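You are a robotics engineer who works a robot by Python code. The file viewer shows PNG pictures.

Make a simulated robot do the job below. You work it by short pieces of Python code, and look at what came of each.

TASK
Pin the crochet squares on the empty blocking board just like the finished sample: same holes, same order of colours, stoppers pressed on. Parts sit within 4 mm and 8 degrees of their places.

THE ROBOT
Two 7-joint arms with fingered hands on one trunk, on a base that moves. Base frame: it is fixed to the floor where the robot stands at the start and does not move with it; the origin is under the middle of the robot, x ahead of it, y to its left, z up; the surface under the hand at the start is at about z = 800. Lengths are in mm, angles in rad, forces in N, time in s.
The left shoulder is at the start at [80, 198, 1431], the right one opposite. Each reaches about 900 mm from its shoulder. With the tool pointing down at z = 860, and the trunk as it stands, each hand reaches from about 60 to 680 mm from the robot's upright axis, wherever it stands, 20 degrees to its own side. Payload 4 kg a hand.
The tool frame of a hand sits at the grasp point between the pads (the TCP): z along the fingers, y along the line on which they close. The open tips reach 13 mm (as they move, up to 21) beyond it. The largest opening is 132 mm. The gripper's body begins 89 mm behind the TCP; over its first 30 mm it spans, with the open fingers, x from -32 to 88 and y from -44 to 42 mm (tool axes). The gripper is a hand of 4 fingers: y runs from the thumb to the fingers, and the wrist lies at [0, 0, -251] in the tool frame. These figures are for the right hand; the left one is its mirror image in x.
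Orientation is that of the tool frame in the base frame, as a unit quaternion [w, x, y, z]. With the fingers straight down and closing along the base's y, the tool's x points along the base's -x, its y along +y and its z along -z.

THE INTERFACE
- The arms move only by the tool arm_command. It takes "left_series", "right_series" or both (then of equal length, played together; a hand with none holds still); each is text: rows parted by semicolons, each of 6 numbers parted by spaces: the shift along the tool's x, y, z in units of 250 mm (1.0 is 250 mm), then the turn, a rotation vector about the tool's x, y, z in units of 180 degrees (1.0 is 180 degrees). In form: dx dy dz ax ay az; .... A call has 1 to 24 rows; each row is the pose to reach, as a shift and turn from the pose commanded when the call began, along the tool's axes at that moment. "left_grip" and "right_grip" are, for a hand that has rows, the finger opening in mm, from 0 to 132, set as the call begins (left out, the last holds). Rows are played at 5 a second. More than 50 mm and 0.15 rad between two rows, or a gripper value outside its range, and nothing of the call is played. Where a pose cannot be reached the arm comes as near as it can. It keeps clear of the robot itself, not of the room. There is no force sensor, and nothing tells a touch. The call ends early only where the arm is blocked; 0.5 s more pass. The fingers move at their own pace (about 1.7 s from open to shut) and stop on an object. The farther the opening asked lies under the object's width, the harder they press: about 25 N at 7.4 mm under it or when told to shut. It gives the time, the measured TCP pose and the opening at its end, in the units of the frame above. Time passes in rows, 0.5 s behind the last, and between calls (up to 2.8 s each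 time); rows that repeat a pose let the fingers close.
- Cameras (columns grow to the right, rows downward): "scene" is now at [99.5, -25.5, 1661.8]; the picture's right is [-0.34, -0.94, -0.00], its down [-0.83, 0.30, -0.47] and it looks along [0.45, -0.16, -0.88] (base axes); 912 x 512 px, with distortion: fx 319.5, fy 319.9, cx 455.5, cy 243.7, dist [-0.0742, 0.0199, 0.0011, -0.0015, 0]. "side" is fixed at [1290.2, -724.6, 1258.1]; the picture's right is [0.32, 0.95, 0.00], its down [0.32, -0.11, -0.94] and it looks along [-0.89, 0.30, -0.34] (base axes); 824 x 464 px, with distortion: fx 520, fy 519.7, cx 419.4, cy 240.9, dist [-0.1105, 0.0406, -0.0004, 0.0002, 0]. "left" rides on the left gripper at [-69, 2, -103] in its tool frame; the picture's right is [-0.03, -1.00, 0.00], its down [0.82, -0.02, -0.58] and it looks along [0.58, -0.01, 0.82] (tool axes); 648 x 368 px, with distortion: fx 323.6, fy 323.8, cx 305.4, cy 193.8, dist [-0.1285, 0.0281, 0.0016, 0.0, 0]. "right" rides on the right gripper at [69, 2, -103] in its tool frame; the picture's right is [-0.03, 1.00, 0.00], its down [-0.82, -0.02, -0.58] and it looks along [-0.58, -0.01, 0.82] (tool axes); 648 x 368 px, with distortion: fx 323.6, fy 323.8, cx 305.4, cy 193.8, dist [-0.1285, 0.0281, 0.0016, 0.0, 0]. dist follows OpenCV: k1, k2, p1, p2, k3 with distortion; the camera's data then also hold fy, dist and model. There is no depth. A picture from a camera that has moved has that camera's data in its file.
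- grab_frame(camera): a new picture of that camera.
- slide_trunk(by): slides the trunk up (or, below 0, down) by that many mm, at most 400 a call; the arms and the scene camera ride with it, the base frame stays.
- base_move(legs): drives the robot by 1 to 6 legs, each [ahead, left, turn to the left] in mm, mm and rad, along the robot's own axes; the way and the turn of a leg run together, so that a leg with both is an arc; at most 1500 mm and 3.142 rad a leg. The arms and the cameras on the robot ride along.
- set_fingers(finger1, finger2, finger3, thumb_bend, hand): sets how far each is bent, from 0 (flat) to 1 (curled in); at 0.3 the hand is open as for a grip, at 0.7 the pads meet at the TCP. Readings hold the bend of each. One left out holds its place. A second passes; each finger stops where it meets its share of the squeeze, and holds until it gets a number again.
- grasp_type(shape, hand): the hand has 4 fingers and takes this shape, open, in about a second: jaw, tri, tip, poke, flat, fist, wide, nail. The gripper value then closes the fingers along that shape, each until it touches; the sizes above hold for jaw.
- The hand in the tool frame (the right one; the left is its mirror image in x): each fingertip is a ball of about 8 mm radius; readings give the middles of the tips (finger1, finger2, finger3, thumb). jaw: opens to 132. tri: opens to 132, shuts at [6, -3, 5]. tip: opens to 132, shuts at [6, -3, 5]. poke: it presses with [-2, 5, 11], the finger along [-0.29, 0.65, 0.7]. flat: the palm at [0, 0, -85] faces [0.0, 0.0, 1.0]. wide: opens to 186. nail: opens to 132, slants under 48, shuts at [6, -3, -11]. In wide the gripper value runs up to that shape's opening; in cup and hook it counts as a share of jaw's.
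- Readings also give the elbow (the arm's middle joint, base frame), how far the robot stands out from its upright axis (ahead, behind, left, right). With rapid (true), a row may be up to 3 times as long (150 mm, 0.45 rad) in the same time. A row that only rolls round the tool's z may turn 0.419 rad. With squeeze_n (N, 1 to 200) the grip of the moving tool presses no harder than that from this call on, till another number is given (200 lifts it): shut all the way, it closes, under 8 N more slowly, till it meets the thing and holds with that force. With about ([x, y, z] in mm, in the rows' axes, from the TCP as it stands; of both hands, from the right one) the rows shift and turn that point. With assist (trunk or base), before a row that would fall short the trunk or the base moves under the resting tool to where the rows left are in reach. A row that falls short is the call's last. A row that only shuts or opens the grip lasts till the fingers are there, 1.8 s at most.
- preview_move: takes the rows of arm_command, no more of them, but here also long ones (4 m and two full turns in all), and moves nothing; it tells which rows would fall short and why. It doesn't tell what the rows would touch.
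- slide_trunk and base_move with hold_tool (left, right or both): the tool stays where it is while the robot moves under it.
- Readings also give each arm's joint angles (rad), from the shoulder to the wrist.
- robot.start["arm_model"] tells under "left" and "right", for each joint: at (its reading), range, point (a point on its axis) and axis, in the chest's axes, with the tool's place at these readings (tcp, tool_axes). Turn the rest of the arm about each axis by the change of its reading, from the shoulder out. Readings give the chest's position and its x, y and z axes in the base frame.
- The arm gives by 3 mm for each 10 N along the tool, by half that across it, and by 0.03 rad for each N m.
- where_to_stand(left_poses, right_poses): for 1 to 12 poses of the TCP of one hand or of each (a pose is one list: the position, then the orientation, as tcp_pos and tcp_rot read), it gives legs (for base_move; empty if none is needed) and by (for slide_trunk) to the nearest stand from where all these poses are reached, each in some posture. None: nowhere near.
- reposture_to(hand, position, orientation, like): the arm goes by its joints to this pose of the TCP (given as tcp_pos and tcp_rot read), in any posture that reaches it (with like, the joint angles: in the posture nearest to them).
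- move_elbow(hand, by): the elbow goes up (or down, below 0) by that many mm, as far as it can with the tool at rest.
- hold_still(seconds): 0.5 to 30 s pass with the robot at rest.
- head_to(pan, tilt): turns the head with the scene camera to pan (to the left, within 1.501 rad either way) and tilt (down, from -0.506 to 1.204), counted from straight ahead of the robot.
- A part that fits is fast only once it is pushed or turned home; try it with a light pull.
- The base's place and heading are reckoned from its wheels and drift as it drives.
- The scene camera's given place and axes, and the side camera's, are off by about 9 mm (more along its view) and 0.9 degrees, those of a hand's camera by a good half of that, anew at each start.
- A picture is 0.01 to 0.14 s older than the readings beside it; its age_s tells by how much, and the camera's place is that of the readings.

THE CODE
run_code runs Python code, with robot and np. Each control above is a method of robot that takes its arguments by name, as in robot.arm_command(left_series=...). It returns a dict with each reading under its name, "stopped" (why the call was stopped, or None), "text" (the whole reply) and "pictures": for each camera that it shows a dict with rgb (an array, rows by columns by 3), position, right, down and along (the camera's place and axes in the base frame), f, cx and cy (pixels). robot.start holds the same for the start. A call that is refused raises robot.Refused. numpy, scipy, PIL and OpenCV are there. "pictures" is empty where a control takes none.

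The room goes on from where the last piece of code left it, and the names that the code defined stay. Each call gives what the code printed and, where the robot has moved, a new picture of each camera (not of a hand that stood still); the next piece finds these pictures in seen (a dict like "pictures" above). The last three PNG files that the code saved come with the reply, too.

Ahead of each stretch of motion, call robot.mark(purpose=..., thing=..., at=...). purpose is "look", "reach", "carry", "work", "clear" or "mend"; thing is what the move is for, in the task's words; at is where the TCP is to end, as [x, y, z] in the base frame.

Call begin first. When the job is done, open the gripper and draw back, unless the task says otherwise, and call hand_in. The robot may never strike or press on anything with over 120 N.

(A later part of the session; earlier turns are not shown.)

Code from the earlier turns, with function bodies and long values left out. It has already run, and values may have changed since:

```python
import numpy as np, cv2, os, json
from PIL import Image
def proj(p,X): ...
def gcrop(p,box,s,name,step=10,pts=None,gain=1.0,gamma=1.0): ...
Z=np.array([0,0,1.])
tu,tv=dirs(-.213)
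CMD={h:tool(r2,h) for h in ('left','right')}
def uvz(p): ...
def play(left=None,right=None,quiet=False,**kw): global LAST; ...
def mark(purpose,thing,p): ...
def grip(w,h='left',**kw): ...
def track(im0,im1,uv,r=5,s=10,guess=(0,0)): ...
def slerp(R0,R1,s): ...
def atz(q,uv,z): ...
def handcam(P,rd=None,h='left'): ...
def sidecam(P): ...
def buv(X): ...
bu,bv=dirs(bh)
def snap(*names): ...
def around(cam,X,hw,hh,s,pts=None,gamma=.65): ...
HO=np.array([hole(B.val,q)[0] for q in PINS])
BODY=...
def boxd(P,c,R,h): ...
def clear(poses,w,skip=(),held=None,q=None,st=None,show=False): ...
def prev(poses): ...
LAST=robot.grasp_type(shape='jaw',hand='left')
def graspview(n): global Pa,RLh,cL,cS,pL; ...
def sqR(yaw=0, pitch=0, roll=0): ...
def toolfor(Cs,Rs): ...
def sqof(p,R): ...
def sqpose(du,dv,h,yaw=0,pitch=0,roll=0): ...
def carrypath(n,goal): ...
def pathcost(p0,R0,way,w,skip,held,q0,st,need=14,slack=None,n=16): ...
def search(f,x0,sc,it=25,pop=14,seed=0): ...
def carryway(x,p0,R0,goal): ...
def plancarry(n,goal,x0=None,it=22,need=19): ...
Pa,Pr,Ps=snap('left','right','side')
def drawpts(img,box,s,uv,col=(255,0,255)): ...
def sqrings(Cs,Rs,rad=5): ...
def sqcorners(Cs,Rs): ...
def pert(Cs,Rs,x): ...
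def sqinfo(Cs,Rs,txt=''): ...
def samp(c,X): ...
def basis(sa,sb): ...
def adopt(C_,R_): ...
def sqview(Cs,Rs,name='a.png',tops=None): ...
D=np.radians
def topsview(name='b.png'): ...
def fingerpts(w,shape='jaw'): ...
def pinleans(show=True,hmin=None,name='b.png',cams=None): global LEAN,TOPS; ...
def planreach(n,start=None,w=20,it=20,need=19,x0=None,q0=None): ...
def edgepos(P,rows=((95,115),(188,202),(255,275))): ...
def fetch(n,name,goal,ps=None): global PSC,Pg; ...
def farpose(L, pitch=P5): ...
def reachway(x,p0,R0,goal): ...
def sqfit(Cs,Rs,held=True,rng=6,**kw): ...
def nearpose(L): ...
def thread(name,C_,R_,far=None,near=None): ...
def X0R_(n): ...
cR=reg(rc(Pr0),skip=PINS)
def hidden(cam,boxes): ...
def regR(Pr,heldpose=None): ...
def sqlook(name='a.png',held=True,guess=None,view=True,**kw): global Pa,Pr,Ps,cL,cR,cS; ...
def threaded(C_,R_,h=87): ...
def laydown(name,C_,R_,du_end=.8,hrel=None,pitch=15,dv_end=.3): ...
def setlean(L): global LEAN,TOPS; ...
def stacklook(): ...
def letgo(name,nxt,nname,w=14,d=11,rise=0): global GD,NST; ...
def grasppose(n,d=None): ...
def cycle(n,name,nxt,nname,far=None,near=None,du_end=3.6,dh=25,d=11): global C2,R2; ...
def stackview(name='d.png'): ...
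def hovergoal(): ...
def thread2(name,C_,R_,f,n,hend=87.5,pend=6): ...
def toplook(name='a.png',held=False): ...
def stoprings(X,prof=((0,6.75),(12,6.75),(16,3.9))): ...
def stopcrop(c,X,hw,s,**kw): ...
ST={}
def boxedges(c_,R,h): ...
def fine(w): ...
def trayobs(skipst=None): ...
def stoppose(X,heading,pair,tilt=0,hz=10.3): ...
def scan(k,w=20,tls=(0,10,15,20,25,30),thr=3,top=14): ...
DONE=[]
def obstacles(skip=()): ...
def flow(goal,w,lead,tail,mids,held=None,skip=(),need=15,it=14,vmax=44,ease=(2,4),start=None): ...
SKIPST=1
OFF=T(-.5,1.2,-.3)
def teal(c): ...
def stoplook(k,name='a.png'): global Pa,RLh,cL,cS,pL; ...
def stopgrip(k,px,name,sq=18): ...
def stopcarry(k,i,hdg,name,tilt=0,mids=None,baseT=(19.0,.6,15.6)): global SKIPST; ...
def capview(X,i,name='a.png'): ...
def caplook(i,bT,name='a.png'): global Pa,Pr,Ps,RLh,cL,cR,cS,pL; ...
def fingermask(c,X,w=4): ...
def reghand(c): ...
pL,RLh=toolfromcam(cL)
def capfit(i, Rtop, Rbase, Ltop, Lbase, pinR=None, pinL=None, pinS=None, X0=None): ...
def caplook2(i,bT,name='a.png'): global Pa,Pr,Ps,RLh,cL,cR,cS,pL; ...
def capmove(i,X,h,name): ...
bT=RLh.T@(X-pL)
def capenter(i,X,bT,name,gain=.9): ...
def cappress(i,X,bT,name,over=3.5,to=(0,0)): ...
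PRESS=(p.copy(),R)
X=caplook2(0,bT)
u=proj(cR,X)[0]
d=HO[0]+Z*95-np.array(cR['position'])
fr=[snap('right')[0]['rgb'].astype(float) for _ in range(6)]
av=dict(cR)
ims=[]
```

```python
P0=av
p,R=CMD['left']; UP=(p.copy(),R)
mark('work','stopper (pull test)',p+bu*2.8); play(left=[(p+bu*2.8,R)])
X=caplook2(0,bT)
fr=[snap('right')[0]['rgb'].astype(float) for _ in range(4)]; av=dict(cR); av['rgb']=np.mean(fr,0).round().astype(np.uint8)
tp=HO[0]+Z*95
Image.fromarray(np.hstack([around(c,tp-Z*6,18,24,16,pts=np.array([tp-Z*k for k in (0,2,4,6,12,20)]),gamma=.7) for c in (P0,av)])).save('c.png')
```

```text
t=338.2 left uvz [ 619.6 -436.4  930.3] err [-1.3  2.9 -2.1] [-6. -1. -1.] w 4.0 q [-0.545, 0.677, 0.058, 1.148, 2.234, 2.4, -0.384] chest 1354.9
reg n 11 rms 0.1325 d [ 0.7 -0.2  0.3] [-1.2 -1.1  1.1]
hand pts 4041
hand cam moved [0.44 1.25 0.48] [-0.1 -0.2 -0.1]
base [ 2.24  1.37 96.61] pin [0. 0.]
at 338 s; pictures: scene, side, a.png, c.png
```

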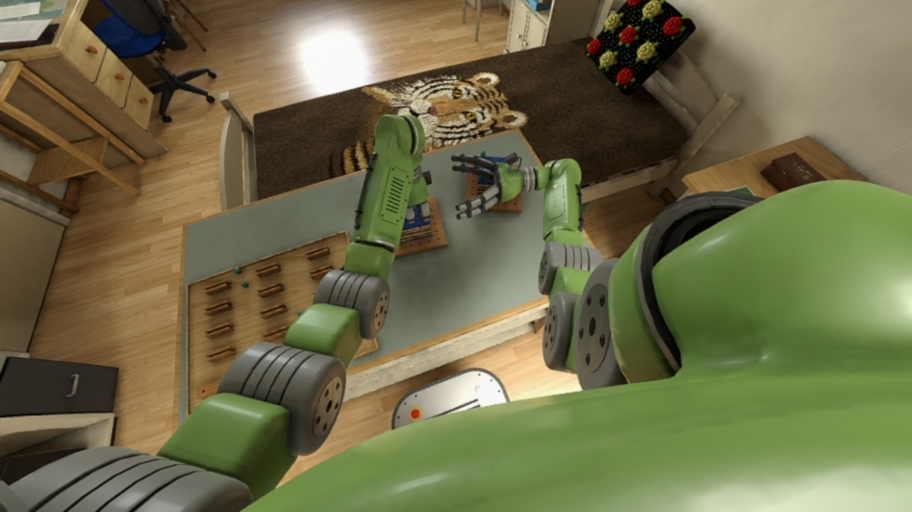

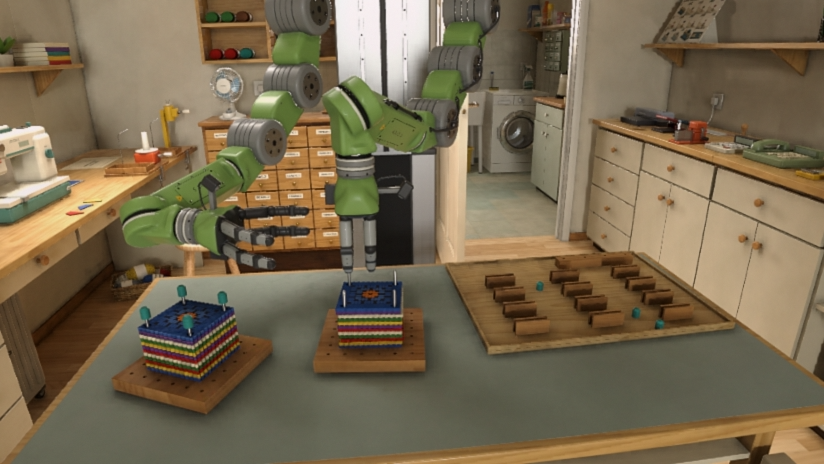

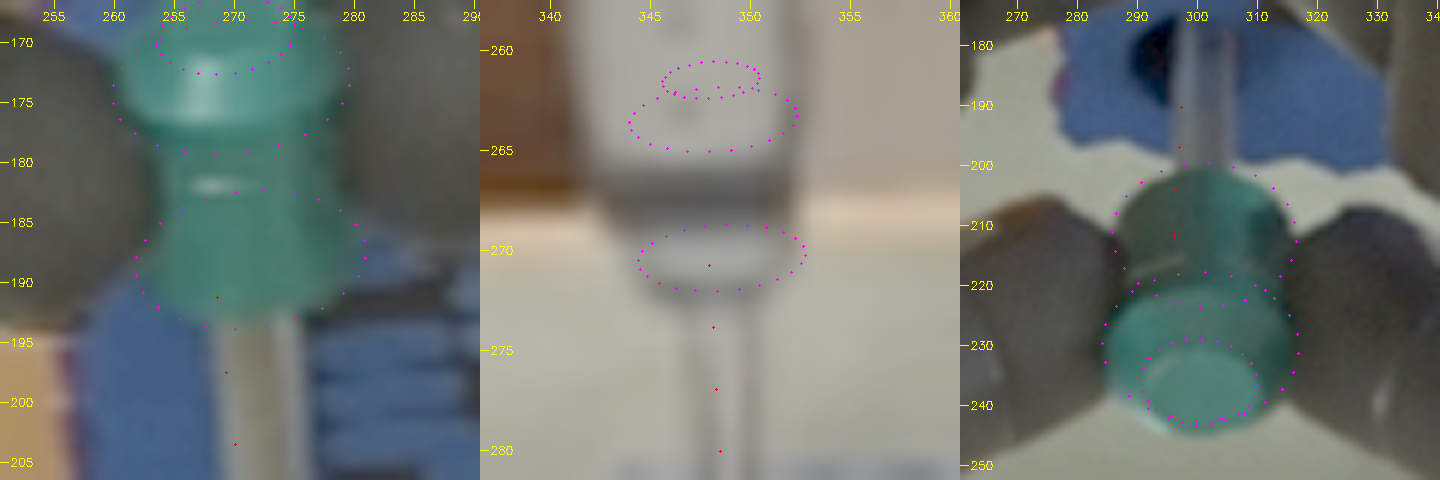

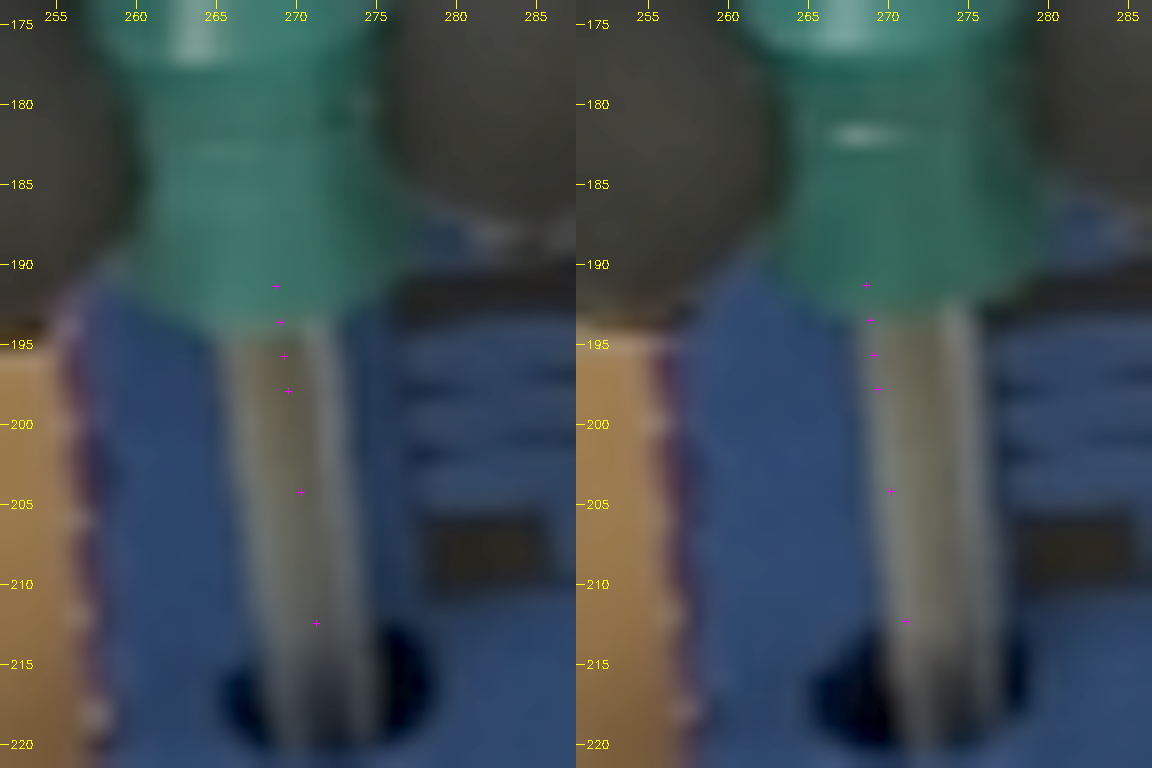

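```python
p,R=UP; pp=PRESS[0]
P0=Pa
mark('work','stopper on near right pin',pp); r=play(left=[(p-Z*1.0-bu*.3,R),(p-Z*6-bu*.3,R),(pp+Z*3,R),(pp+Z*.8,R),(pp,R)])
X=caplook2(0,bT); u1,sc=track(P0['rgb'],Pa['rgb'],(301,233),9,12); print('moved in hand',(u1-(301,233)).round(1),round(sc,2))
```

```text
t=339.5 left uvz [ 619.  -438.2  918.3] err [1.  0.7 1.4] [-8. -4. -1.] w 3.9 q [-0.548, 0.672, 0.035, 1.145, 2.279, 2.339, -0.337] chest 1356.8
reg n 9 rms 0.1225 d [ 0.9 -0.2  0.5] [-0.9 -1.1  1.6]
hand pts 3899
hand cam moved [-1.06  1.58 -0.08] [0.  0.1 0.1]
base [-0.06 -0.02 83.97] pin [0. 0.]
moved in hand [-0.5  2. ] 0.93
at 340 s; pictures: scene, left, side, a.png
```

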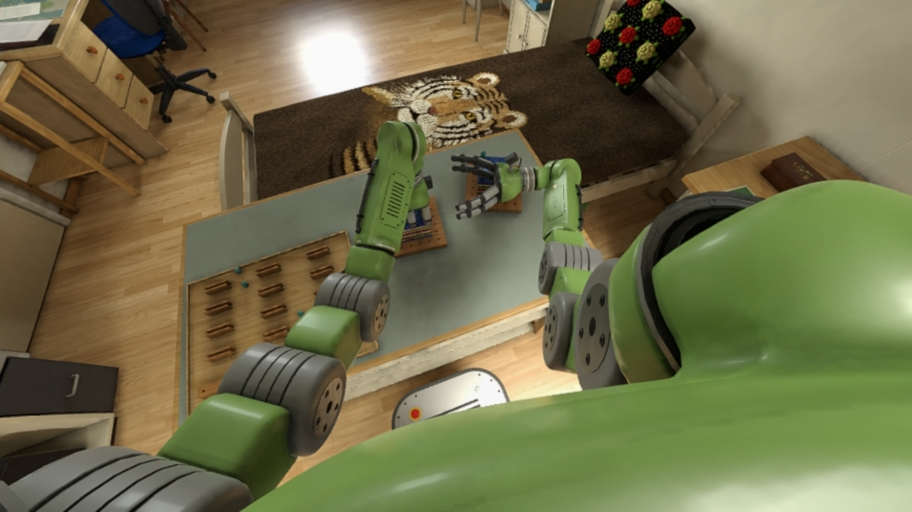

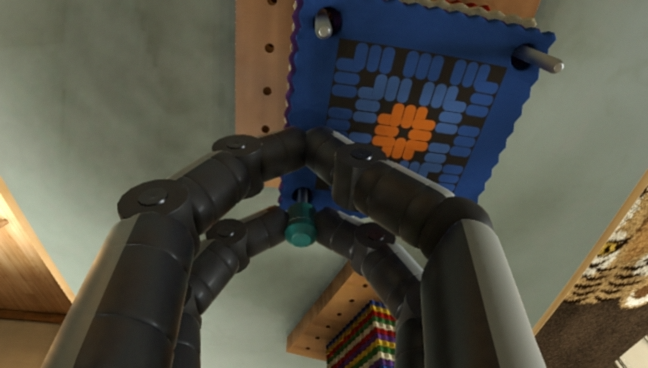

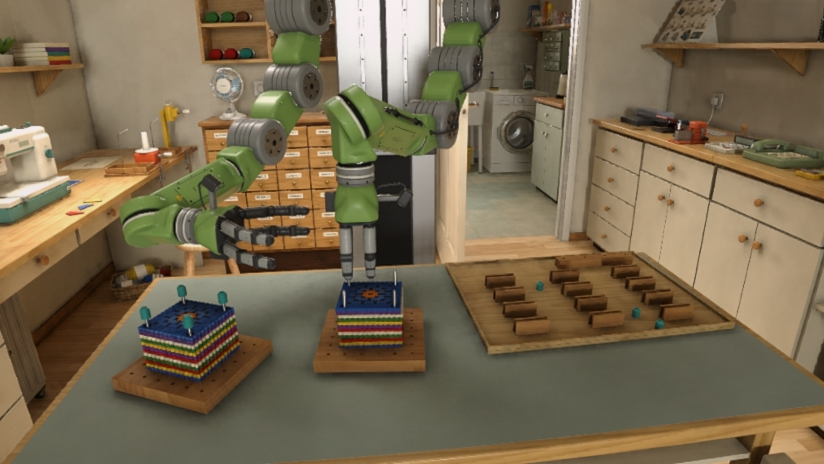

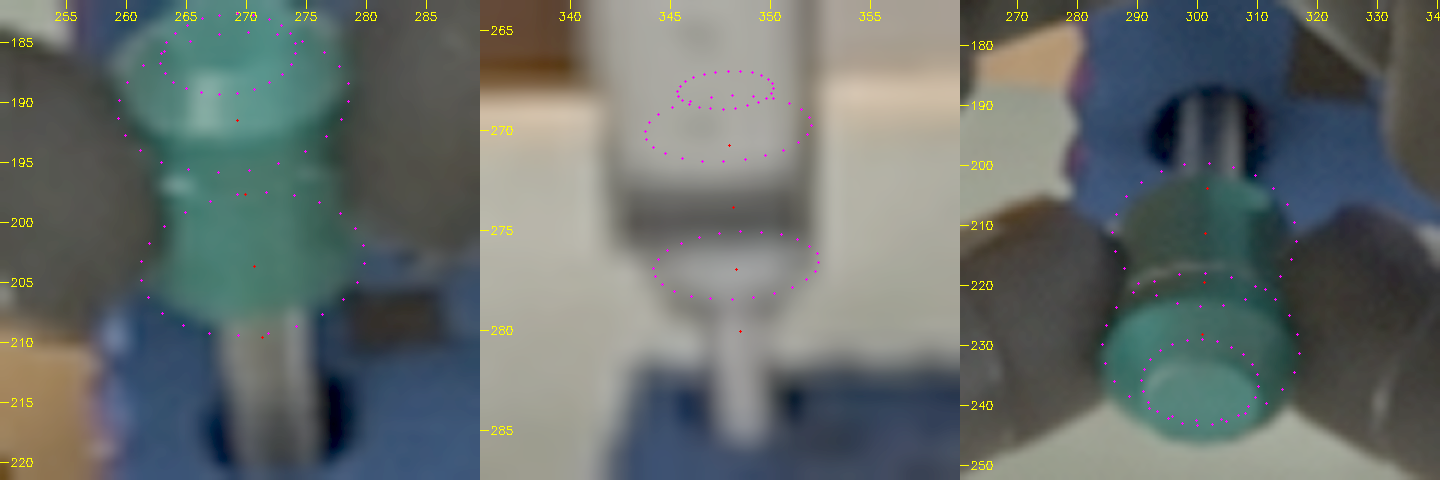

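```python
p,R=CMD['left']
mark('clear','stopper on near right pin',p+Z*2); r=play(left=[(p+Z*2,R),(p+Z*2,R)],left_grip=21); print(r['left_fingertips'])
DONE.append(0) if isinstance(DONE,list) else DONE.add(0)
Pa,Pr,Ps=snap('left','right','side'); cR=regR(Pr); cS=sidecam(Ps); cL=reghand(handcam(Pa,LAST)[0]); capview(HO[0]+Z*85,0)
print(OFF,uvz(OFF))
```

```text
t=340.4 left uvz [ 618.9 -438.1  917.7] err [ 0.8  0.9 -1.2] [-2.  1. -1.] w 20.9 q [-0.548, 0.674, 0.035, 1.141, 2.278, 2.339, -0.337] chest 1356.2
[[-18.0, 18.0, 4.8], [18.0, 19.2, 5.2], [18.2, -19.0, 5.1], [-19.5, -18.6, 5.0]]
reg n 9 rms 0.115 d [ 0.9 -0.2  0.6] [-0.9 -1.3  1. ]
hand pts 3862
hand cam moved [-0.55  1.69 -0.52] [ 0.2  0.1 -0.7]
[-0.24  1.28 -0.3 ] [-0.5  1.2 -0.3]
at 340 s; pictures: scene, left, side, a.png
```

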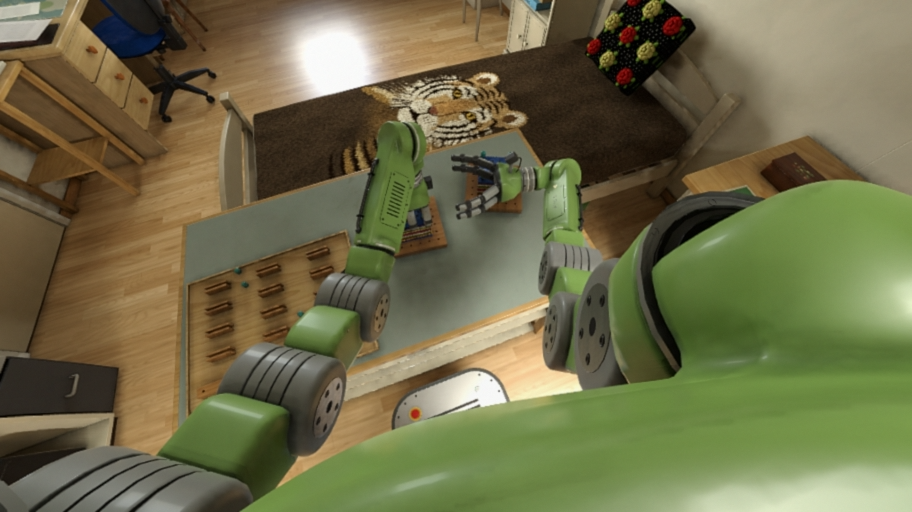

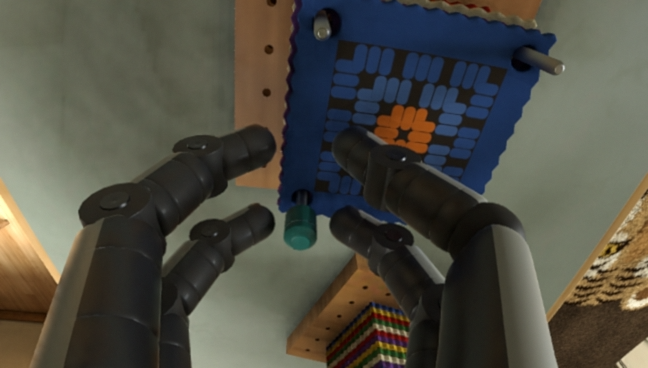

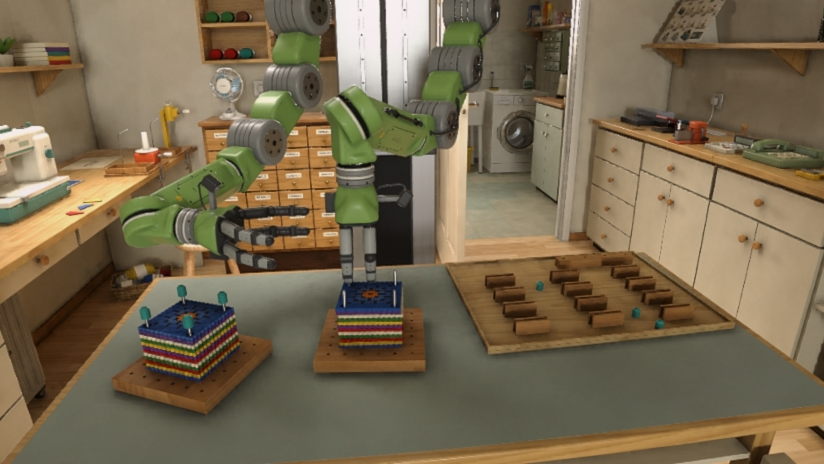

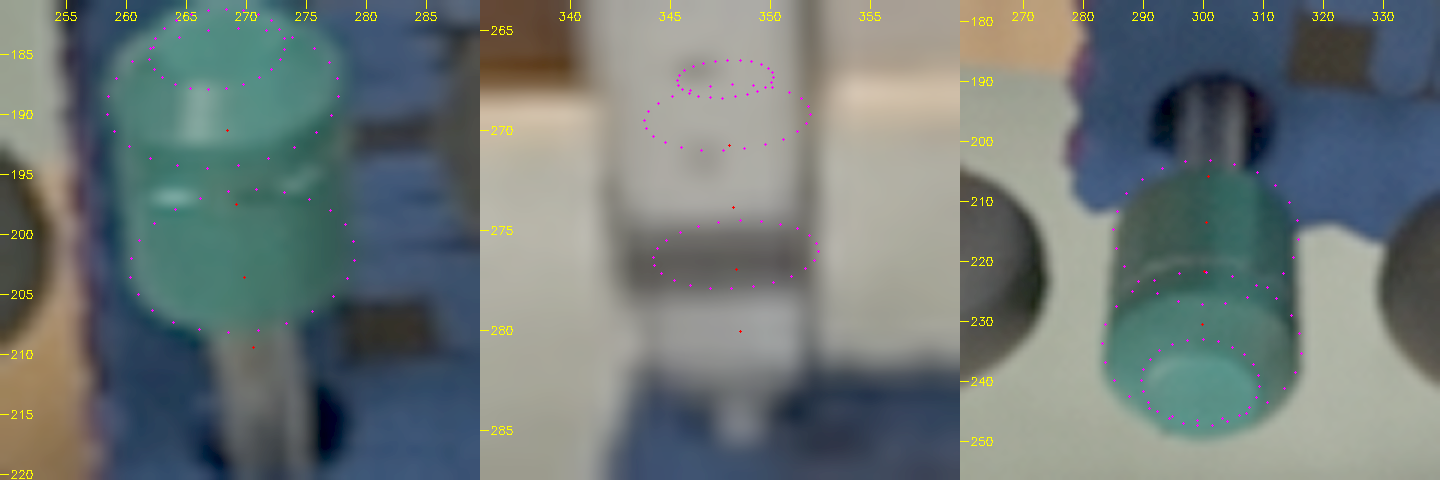

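```python
def stopreach(k,hdg,tilt,w,mids=None,up=6,lead=32,need=15):
    global SKIPST
    SKIPST=k; pg,Rg=stoppose(ST[k],D(hdg)-.213,1,D(tilt)); goal=(pg+Z*up-OFF,Rg); p0=CMD['left'][0]
    a=p0*.85+goal[0]*.15; b=p0*.35+goal[0]*.65
    mids=mids or [(a+Z*(962-a[2]),.12),(b+Z*(925-b[2]),.7)]
    ps=flow(goal,w,Z*lead,Z*50,mids,ease=(3,4),vmax=42,need=need); o=clear(ps,w,show=True); print(prev(ps)); return ps
for hdg in (235,305):
    SKIPST=2; g=stoppose(ST[2],D(hdg)-.213,1,0); ob=obstacles(); S=np.vstack([fingerpts(21),BODY]); P=S[:,:3]@g[1].T+g[0]
    print(hdg,sorted([(round((boxd(P,*b)-S[:,3]).min(),1),k) for k,b in ob.items()])[:4])
PS=stopreach(2,235,0,21)
```

```text
235 [(np.float64(7.3), 't_hold10'), (np.float64(7.6), 'table'), (np.float64(8.9), 't_hold11'), (np.float64(17.2), 't_hold01')]
305 [(np.float64(7.2), 't_hold10'), (np.float64(7.6), 't_hold11'), (np.float64(7.6), 'table'), (np.float64(18.5), 't_hold00')]
cost 12.7
0 [ 618. -437.  932.] cap0 0.9 e 0.0 dq 0.05 [-0.55  0.69  0.05  1.13  2.24  2.39 -0.37]
1 [ 614. -420.  949.] cap0 14.5 e 0.0 dq 0.18 [-0.53  0.62  0.12  1.2   2.13  2.53 -0.55]
2 [ 605. -382.  948.] pin14 20.3 e 0.0 dq 0.25 [-0.47  0.5   0.21  1.28  2.03  2.66 -0.8 ]
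3 [ 595. -346.  941.] pin14 15.4 e 0.0 dq 0.18 [-0.41  0.38  0.29  1.35  1.97  2.72 -0.98]
4 [ 585. -310.  930.] pin14 35.3 e 0.0 dq 0.14 [-0.35  0.28  0.35  1.4   1.96  2.74 -1.13]
5 [ 574. -275.  919.] pin14 64.5 e 0.0 dq 0.12 [-0.28  0.19  0.38  1.45  1.96  2.73 -1.25]
6 [ 563. -239.  909.] t_hold01 77.5 e 0.0 dq 0.11 [-0.21  0.11  0.41  1.5   1.98  2.71 -1.36]
7 [ 554. -202.  901.] t_hold01 62.3 e 0.0 dq 0.11 [-0.13  0.04  0.43  1.54  2.    2.69 -1.47]
8 [ 544. -165.  893.] t_hold01 55.0 e 0.0 dq 0.11 [-0.04 -0.    0.44  1.56  2.03  2.66 -1.58]
9 [ 535. -128.  887.] t_hold01 48.4 e 0.0 dq 0.11 [ 0.06 -0.04  0.45  1.57  2.06  2.62 -1.69]
10 [527. -93. 874.] t_hold01 35.8 e 0.0 dq 0.09 [ 0.15 -0.05  0.42  1.58  2.12  2.55 -1.76]
11 [522. -72. 855.] t_hold11 21.2 e 0.0 dq 0.1 [ 0.21 -0.04  0.36  1.58  2.2   2.45 -1.76]
12 [521. -65. 837.] t_hold11 9.7 e 0.0 dq 0.09 [ 0.23 -0.02  0.31  1.57  2.26  2.36 -1.72]
13 [520. -65. 827.] t_hold11 8.5 e 0.0 dq 0.05 [ 0.23 -0.01  0.28  1.56  2.29  2.31 -1.69]
rows 14 ik 0.0 dq 0.25 [((np.float64(0.9), 0), 'cap0'), ((np.float64(8.5), 13), 't_hold11'), ((np.float64(9.0), 0), 'pin11'), ((np.float64(11.7), 13), 't_hold10')]
True
at 340 s; pictures: scene, side
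```

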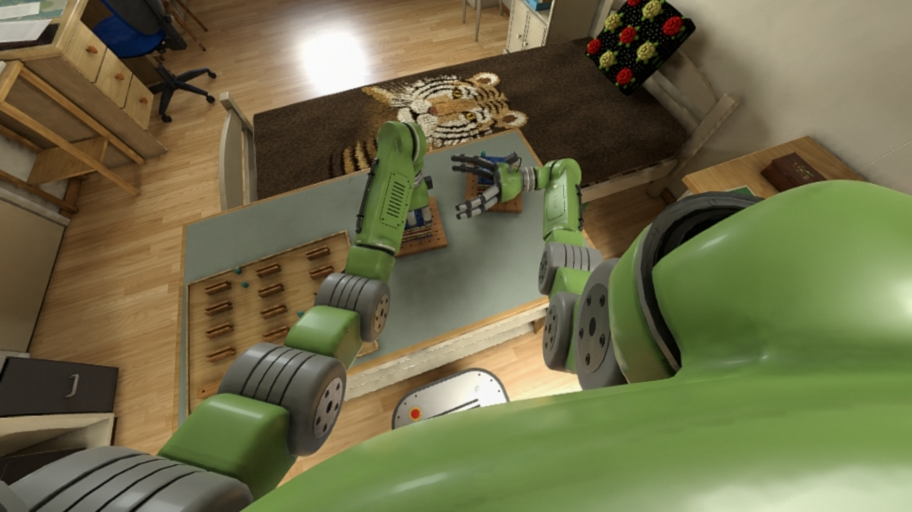

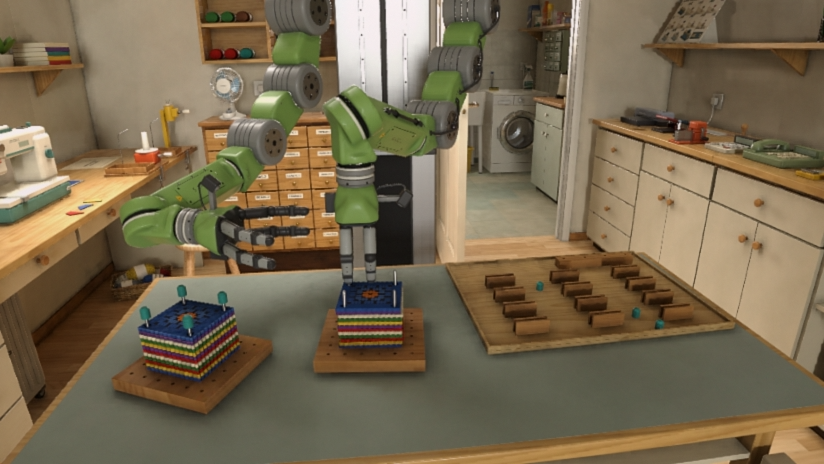

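```python
p,R=CMD['left']; ps=[(p+Z*12,R),(p+Z*26+tv*4,slerp(R,PS[1][1],.2))]+[(PS[1][0]+Z*4+tv*6,slerp(PS[1][1],PS[2][1],.12))]+[(q+Z*z,Rq) for (q,Rq),z in zip(PS[2:],[5,5,3]+[0]*20)]
clear(ps,21)
mark('reach','stopper',ps[-1][0]); play(left=ps); stoplook(2)
```

```text
rows 15 ik 0.0 dq 0.22 [((np.float64(-0.0), 0), 'cap0'), ((np.float64(8.1), 0), 'pin11'), ((np.float64(8.5), 14), 't_hold11'), ((np.float64(11.7), 14), 't_hold10')]
t=343.9 left uvz [518.5 -61.5 826.4] err [-1.9  3.1 -0.9] [ 2.  1. -2.] w 20.8 q [0.239, -0.058, 0.363, 1.51, 2.309, 2.286, -1.686] chest 1355.2
stopper in tool [19.7 -2.  20.5] top face at [[306.2 227.8]]
at 344 s; pictures: scene, left, side, a.png
```

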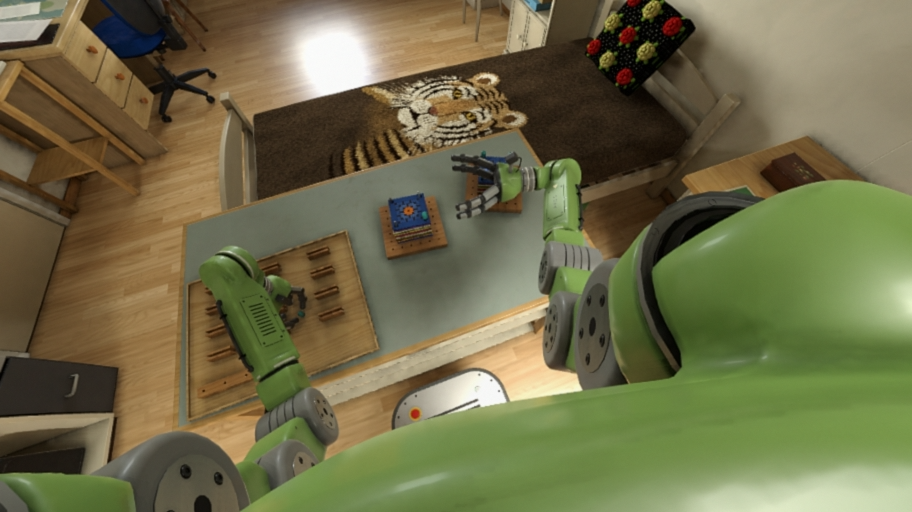

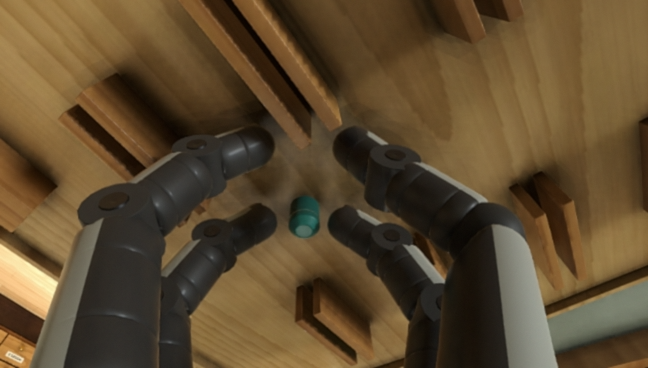

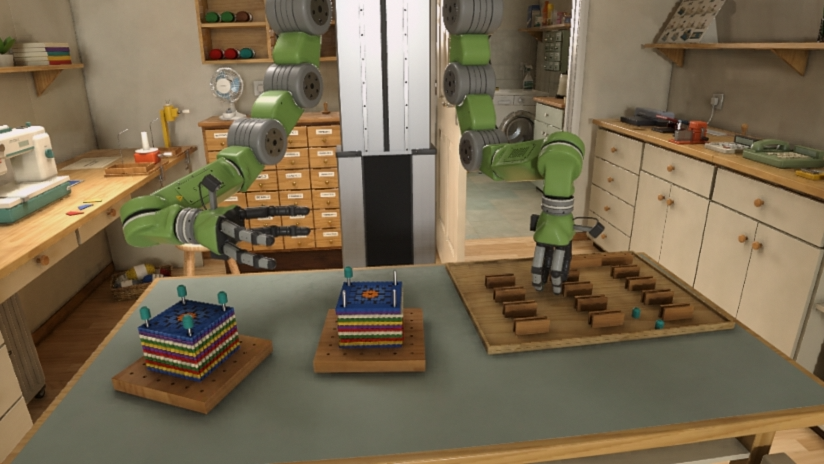

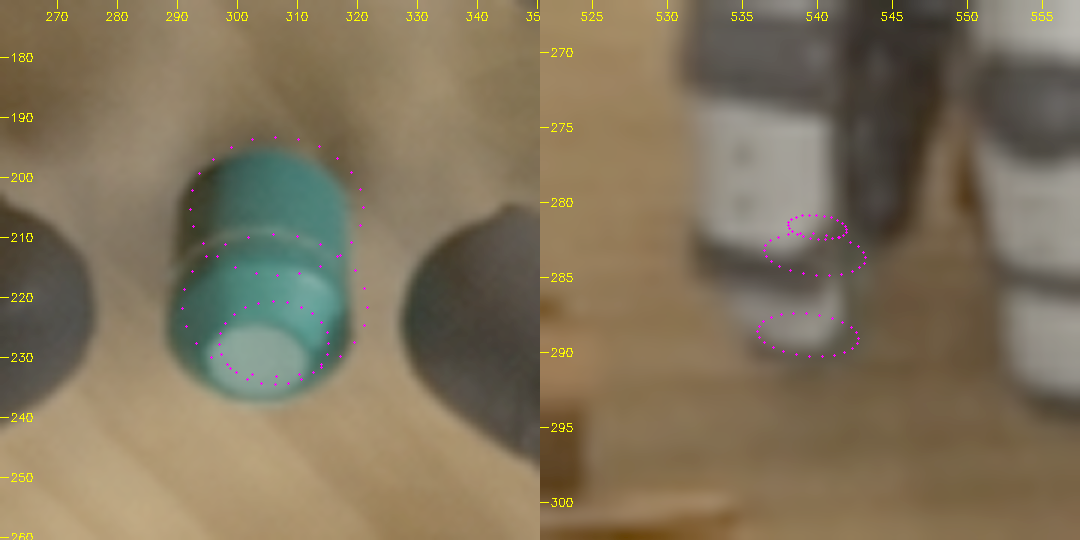

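```python
Xs=atz(cL,(303.5,230.3),ST[2][2]+16)-Z*16; d=Xs-(pL+RLh@[18,0,5]-Z*10.0); print(uvz(d).round(1))
ob=obstacles()
for w in (21,12,4,0):
    S=np.vstack([fingerpts(w),BODY]); P=S[:,:3]@RLh.T+pL+d
    print(w,sorted([(round((boxd(P,*b)-S[:,3]).min(),1),k) for k,b in ob.items()])[:4])
def boxpts(b):
    c,Rb,h=b; return np.array([c+Rb@(h*[i,j,k]) for i in(-1,1) for j in(-1,1) for k in(-1,1)])
pts=np.vstack([boxpts(b) for k,b in ob.items() if k.startswith('t_hold')]); 
gcrop(cL,(130,0,480,300),3,'b.png',20,pts=proj(cL,pts),gamma=.7);
print(ob['t_hold11'][2],uvz(ob['t_hold11'][0]))
```

```text
[-1.1 -3.1 -5.5]
21 [(np.float64(7.1), 't_hold10'), (np.float64(7.3), 'table'), (np.float64(9.5), 't_hold11'), (np.float64(16.6), 't_hold01')]
12 [(np.float64(6.8), 't_hold11'), (np.float64(7.3), 'table'), (np.float64(9.8), 't_hold10'), (np.float64(18.9), 't_hold01')]
4 [(np.float64(3.9), 't_hold11'), (np.float64(7.3), 'table'), (np.float64(11.8), 't_hold10'), (np.float64(21.2), 't_hold01')]
0 [(np.float64(2.5), 't_hold11'), (np.float64(7.3), 'table'), (np.float64(12.9), 't_hold10'), (np.float64(22.4), 't_hold01')]
[ 8.  29.5  9.5] [539.54 -12.53 815.5 ]
at 344 s; pictures: b.png
```

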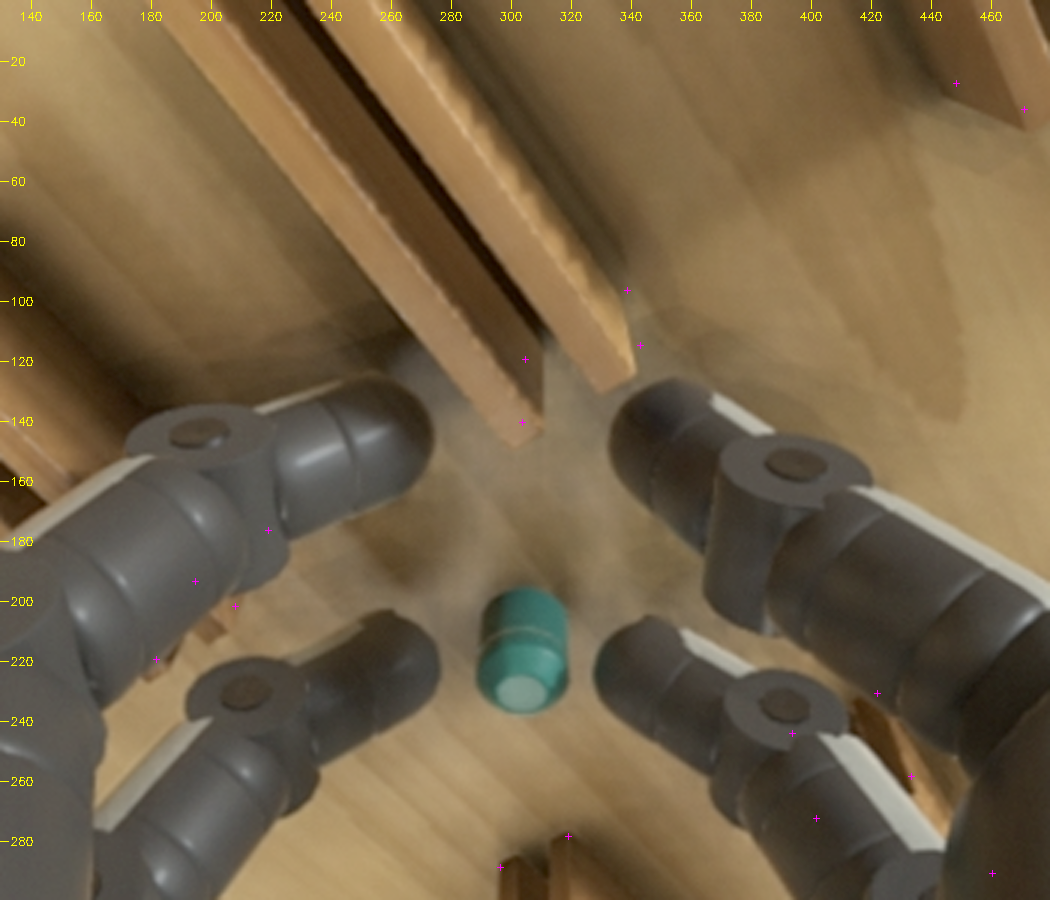

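```python
cs=np.array([atz(cL,px,825.) for px in ((301,149),(311,142),(332,131),(341,123))]); ct=(cs-pL-d)@RLh; print(ct.round(1))
F=fingerpts(0); gap=min((np.linalg.norm(F[:,:3]-(c+[0,0,z]),axis=1)-F[:,3]).min() for c in ct for z in np.arange(0,19,2)); print('gap',gap)
if gap>1:
    P=stopgrip(2,(303.5,230.3),'stopper'); gcrop(P,(240,120,370,270),6,'a.png',10,gamma=.7,pts=np.array([[300.7,236.5]]))
```

```text
[[-22.6   1.5  -4.2]
 [-25.4  -1.9  -4.2]
 [-29.7  -8.9  -4.2]
 [-32.7 -11.7  -4.2]]
gap -0.45571581258480975
at 344 s; pictures: none, as the robot has not moved
```

```python
def stopgrip(k,px,name,sq=18,w=0,tx=18.):
    X=atz(cL,px,ST[k][2]+16)-Z*16; e=RLh.T@(X-pL); print('stopper base in tool',e.round(1))
    p,R=CMD['left']; want=pL+RLh@[tx,0,5]-Z*10.0; d=X-want; print('step',uvz(d).round(1))
    mark('reach',name,p+d); play(left=[(p+d*[1,1,.5],R),(p+d,R)]); r=grip(w,squeeze_n=sq); print(r['left_fingertips'])
    P,=snap('left'); return P
print(proj(cL,pL+np.array(LAST['left_fingertips'])@RLh.T).round(1))
P=stopgrip(2,(303.5,230.3),'stopper',w=3.5,tx=17.4); gcrop(P,(240,120,370,270),6,'a.png',10,gamma=.7,pts=np.array([[300.7,236.5]]));
```

```text
[[253.5 147. ]
 [256.8 222.4]
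 [346.2 225.1]
 [354.7 145.4]]
stopper base in tool [21.2 -0.9 20.5]
step [-1.5 -3.6 -5.5]
t=345.5 left uvz [519.3 -66.2 821.2] err [ 0.4  1.9 -0.6] [ 3. -1. -2.] w 20.8 q [0.227, -0.065, 0.351, 1.517, 2.325, 2.262, -1.658] chest 1355.2
t=350.6 left uvz [519.2 -66.1 821.7] err [ 0.3  2.  -0.1] [ 3. -1. -2.] w 8.8 q [0.227, -0.065, 0.353, 1.517, 2.323, 2.264, -1.66] chest 1355.2
[[-17.9, 3.1, 1.1], [18.4, 9.7, 3.9], [17.8, -11.0, 3.3], [-19.2, -6.9, 1.9]]
at 351 s; pictures: scene, left, side, a.png
```

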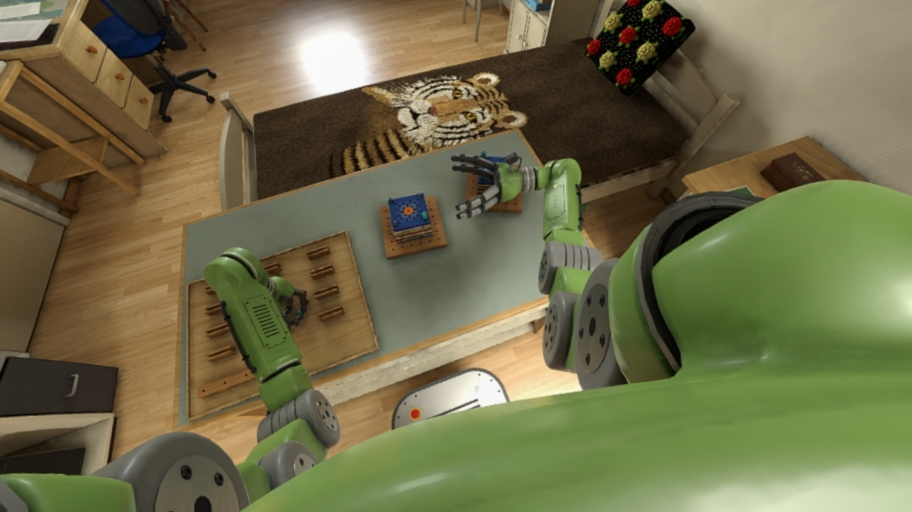

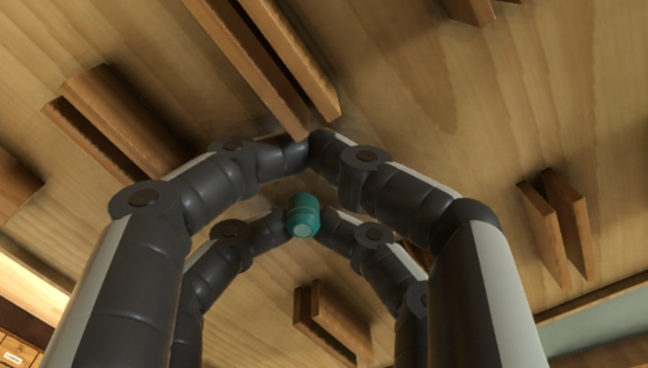

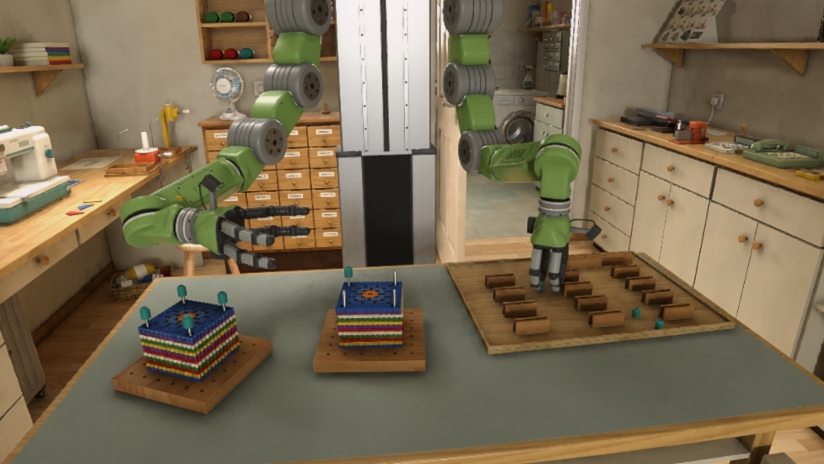

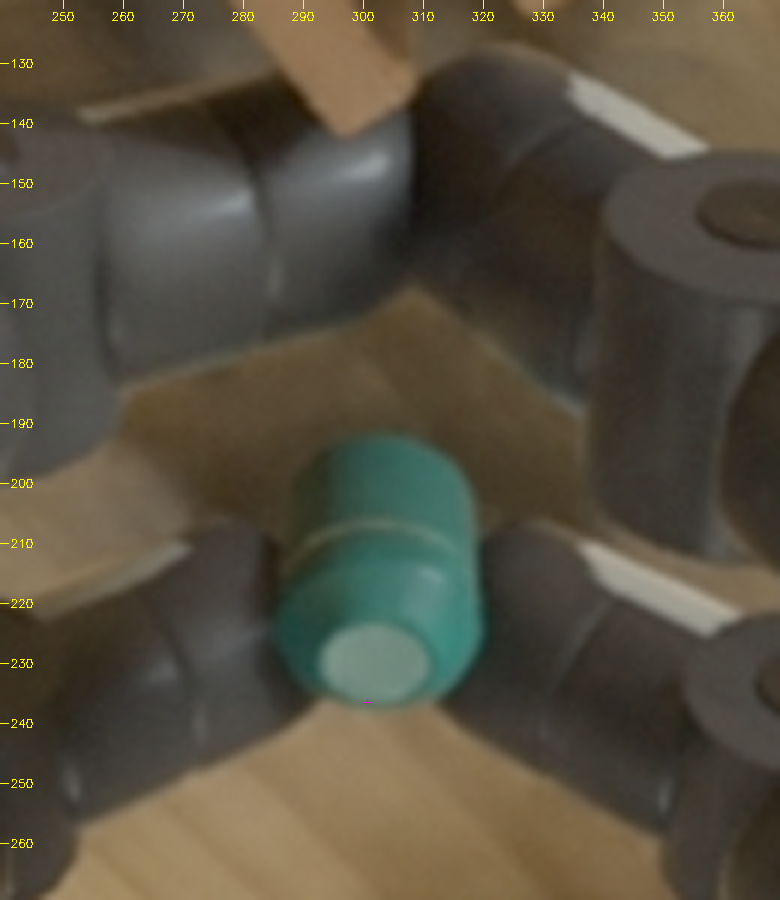

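```python
Ps0=Ps; Pa0=Pa; cL0,pL0,RL0=cL,pL,RLh
Pa,Ps=snap('left','side'); cL,pL,RLh=handcam(Pa,LAST)
print(LAST['text'][:900])
Xn=atz(cL,(302,230),ST[2][2]+16)-Z*16; print('base in tool',(RLh.T@(Xn-pL)).round(1),'moved',uvz(Xn-Xs).round(1))
for px in ((490,352),(733,325),(630,255),(532,325),(605,318),(680,312)):
    u1,sc=track(Ps0['rgb'],Ps['rgb'],px,8,4); print(px,(u1-px).round(2),round(sc,2))
print(proj(cL,cs).round(1))
ft=np.array(LAST['left_fingertips']); an=np.linspace(0,2*np.pi,30)
pts=[]
for f in ft:
    c=pL+RLh@f; v=c-np.array(cL['position']); v/=np.linalg.norm(v); e1=np.cross(v,[1,0,0]); e1/=np.linalg.norm(e1); e2=np.cross(v,e1); pts.append(c+8*(np.outer(np.cos(an),e1)+np.outer(np.sin(an),e2)))
box=(240,110,370,260); im=gcrop(cL,box,6,None,10,gamma=.7); drawpts(im,box,6,proj(cL,np.vstack(pts))); drawpts(im,box,6,proj(cL,stoprings(Xn,prof=((0,6.9),(12.5,6.9),(16,4)))),(255,0,0)); drawpts(im,box,6,proj(cL,cs),(0,255,0))
Image.fromarray(im).save('a.png'); gcrop(Ps,(515,255,585,305),14,'b.png',5,gamma=.6);
```

```text
time: 350.6
left_tcp_pos: [493.5, -174.4, 821.7]
left_tcp_rot: [0.001, -0.364, 0.931, 0.001]
left_gripper_width: 8.8
left_shape: jaw
left_bend: [0.73, 0.7, 0.69, 0.68]
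left_fingertips: [[-17.9, 3.1, 1.1], [18.4, 9.7, 3.9], [17.8, -11.0, 3.3], [-19.2, -6.9, 1.9]]
left_joint angles: [0.227, -0.065, 0.353, 1.517, 2.323, 2.264, -1.66]
left_elbow: [182.7, -181.3, 1040.1]
right_tcp_pos: [492.0, -670.5, 987.1]
right_tcp_rot: [-0.356, 0.62, 0.375, 0.59]
right_gripper_width: 131.8
right_shape: jaw
right_bend: [0.3, 0.3, 0.3, 0.3]
right_fingertips: [[18.1, 74.2, 5.3], [-18.4, 74.7, 4.8], [-16.9, -73.5, 4.9], [17.3, -73.5, 4.7]]
right_joint angles: [0.552, 0.239, 0.468, 0.691, 2.325, -2.316, 0.654]
right_elbow: [157.1, -689.6, 1089.0]
left joints allow a turn about the tool's z of: [1.396, -4.712]
trunk travel left (down, up): [-766.0, 74.0]
robot x, y, heading: [-5.9, -358.3, -0.209]
stands out: [
base in tool [17.3 -0.2 16.3] moved [ 1.3 -1.   0. ]
(490, 352) [ 0.02 -0.02] 1.0
(733, 325) [-0.    0.02] 1.0
(630, 255) [-0.02 -0.04] 1.0
(532, 325) [0.04 0.01] 0.99
(605, 318) [ 0.14 -0.03] 0.99
(680, 312) [0.15 0.01] 1.0
[[294.1 144. ]
 [304.6 136.5]
 [326.6 124.8]
 [336.  116.3]]
at 351 s; pictures: a.png, b.png
```

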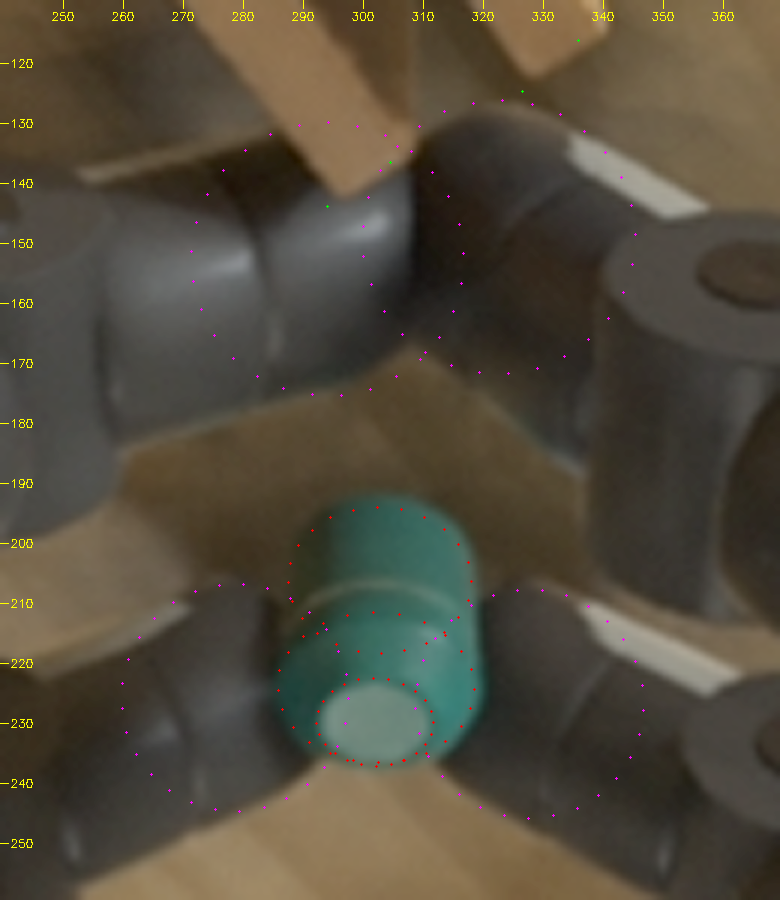

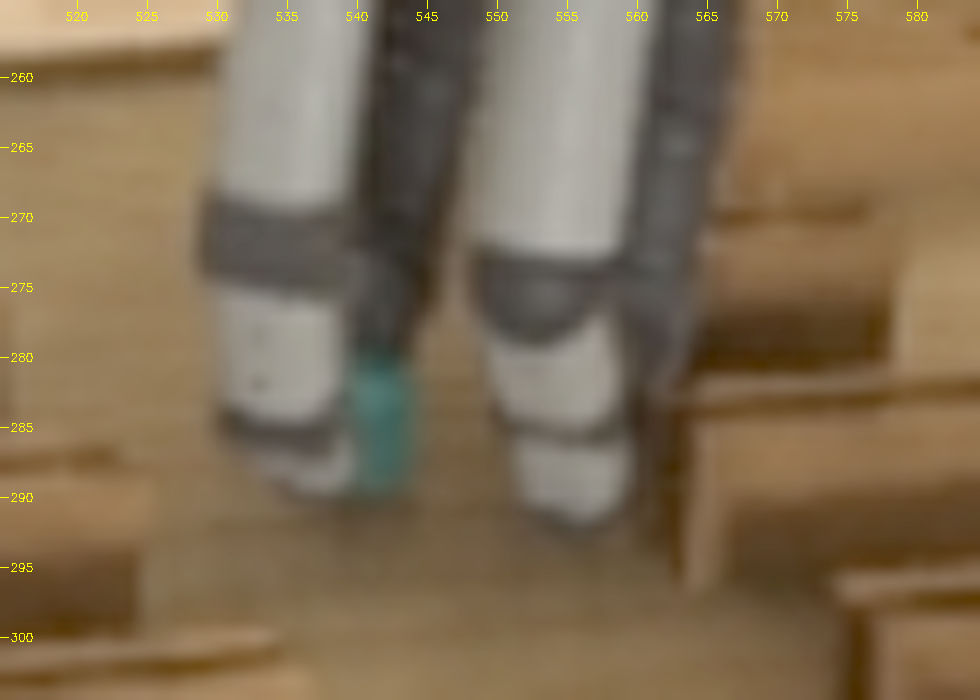

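```python
p,R=CMD['left']; P0=Pa
mark('carry','stopper',p+Z*16+R[:,0]*2.5); r=play(left=[(p+Z*2.5+R[:,0]*1.2,R),(p+Z*8+R[:,0]*2.2,R),(p+Z*16+R[:,0]*2.5,R)]); print(r['left_fingertips'])
Pa,Ps=snap('left','side'); u1,sc=track(P0['rgb'],Pa['rgb'],(302,225),11,12); print('moved in hand',(u1-(302,225)).round(1),round(sc,2))
gcrop(Pa,(240,120,370,270),6,'a.png',10,gamma=.7,pts=np.array([[302,230]])); gcrop(Ps,(515,250,585,300),14,'b.png',5,gamma=.6);
```

```text
t=351.6 left uvz [516.2 -69.3 837.4] err [-1.3  0.8 -0.4] [ 3. -1. -2.] w 8.8 q [0.222, -0.086, 0.398, 1.539, 2.271, 2.342, -1.707] chest 1355.2
[[-17.9, 3.1, 1.1], [18.4, 9.7, 3.9], [17.8, -11.0, 3.3], [-19.2, -6.9, 1.9]]
moved in hand [ 0.  -0.1] 1.0
at 352 s; pictures: scene, left, side, a.png, b.png
```

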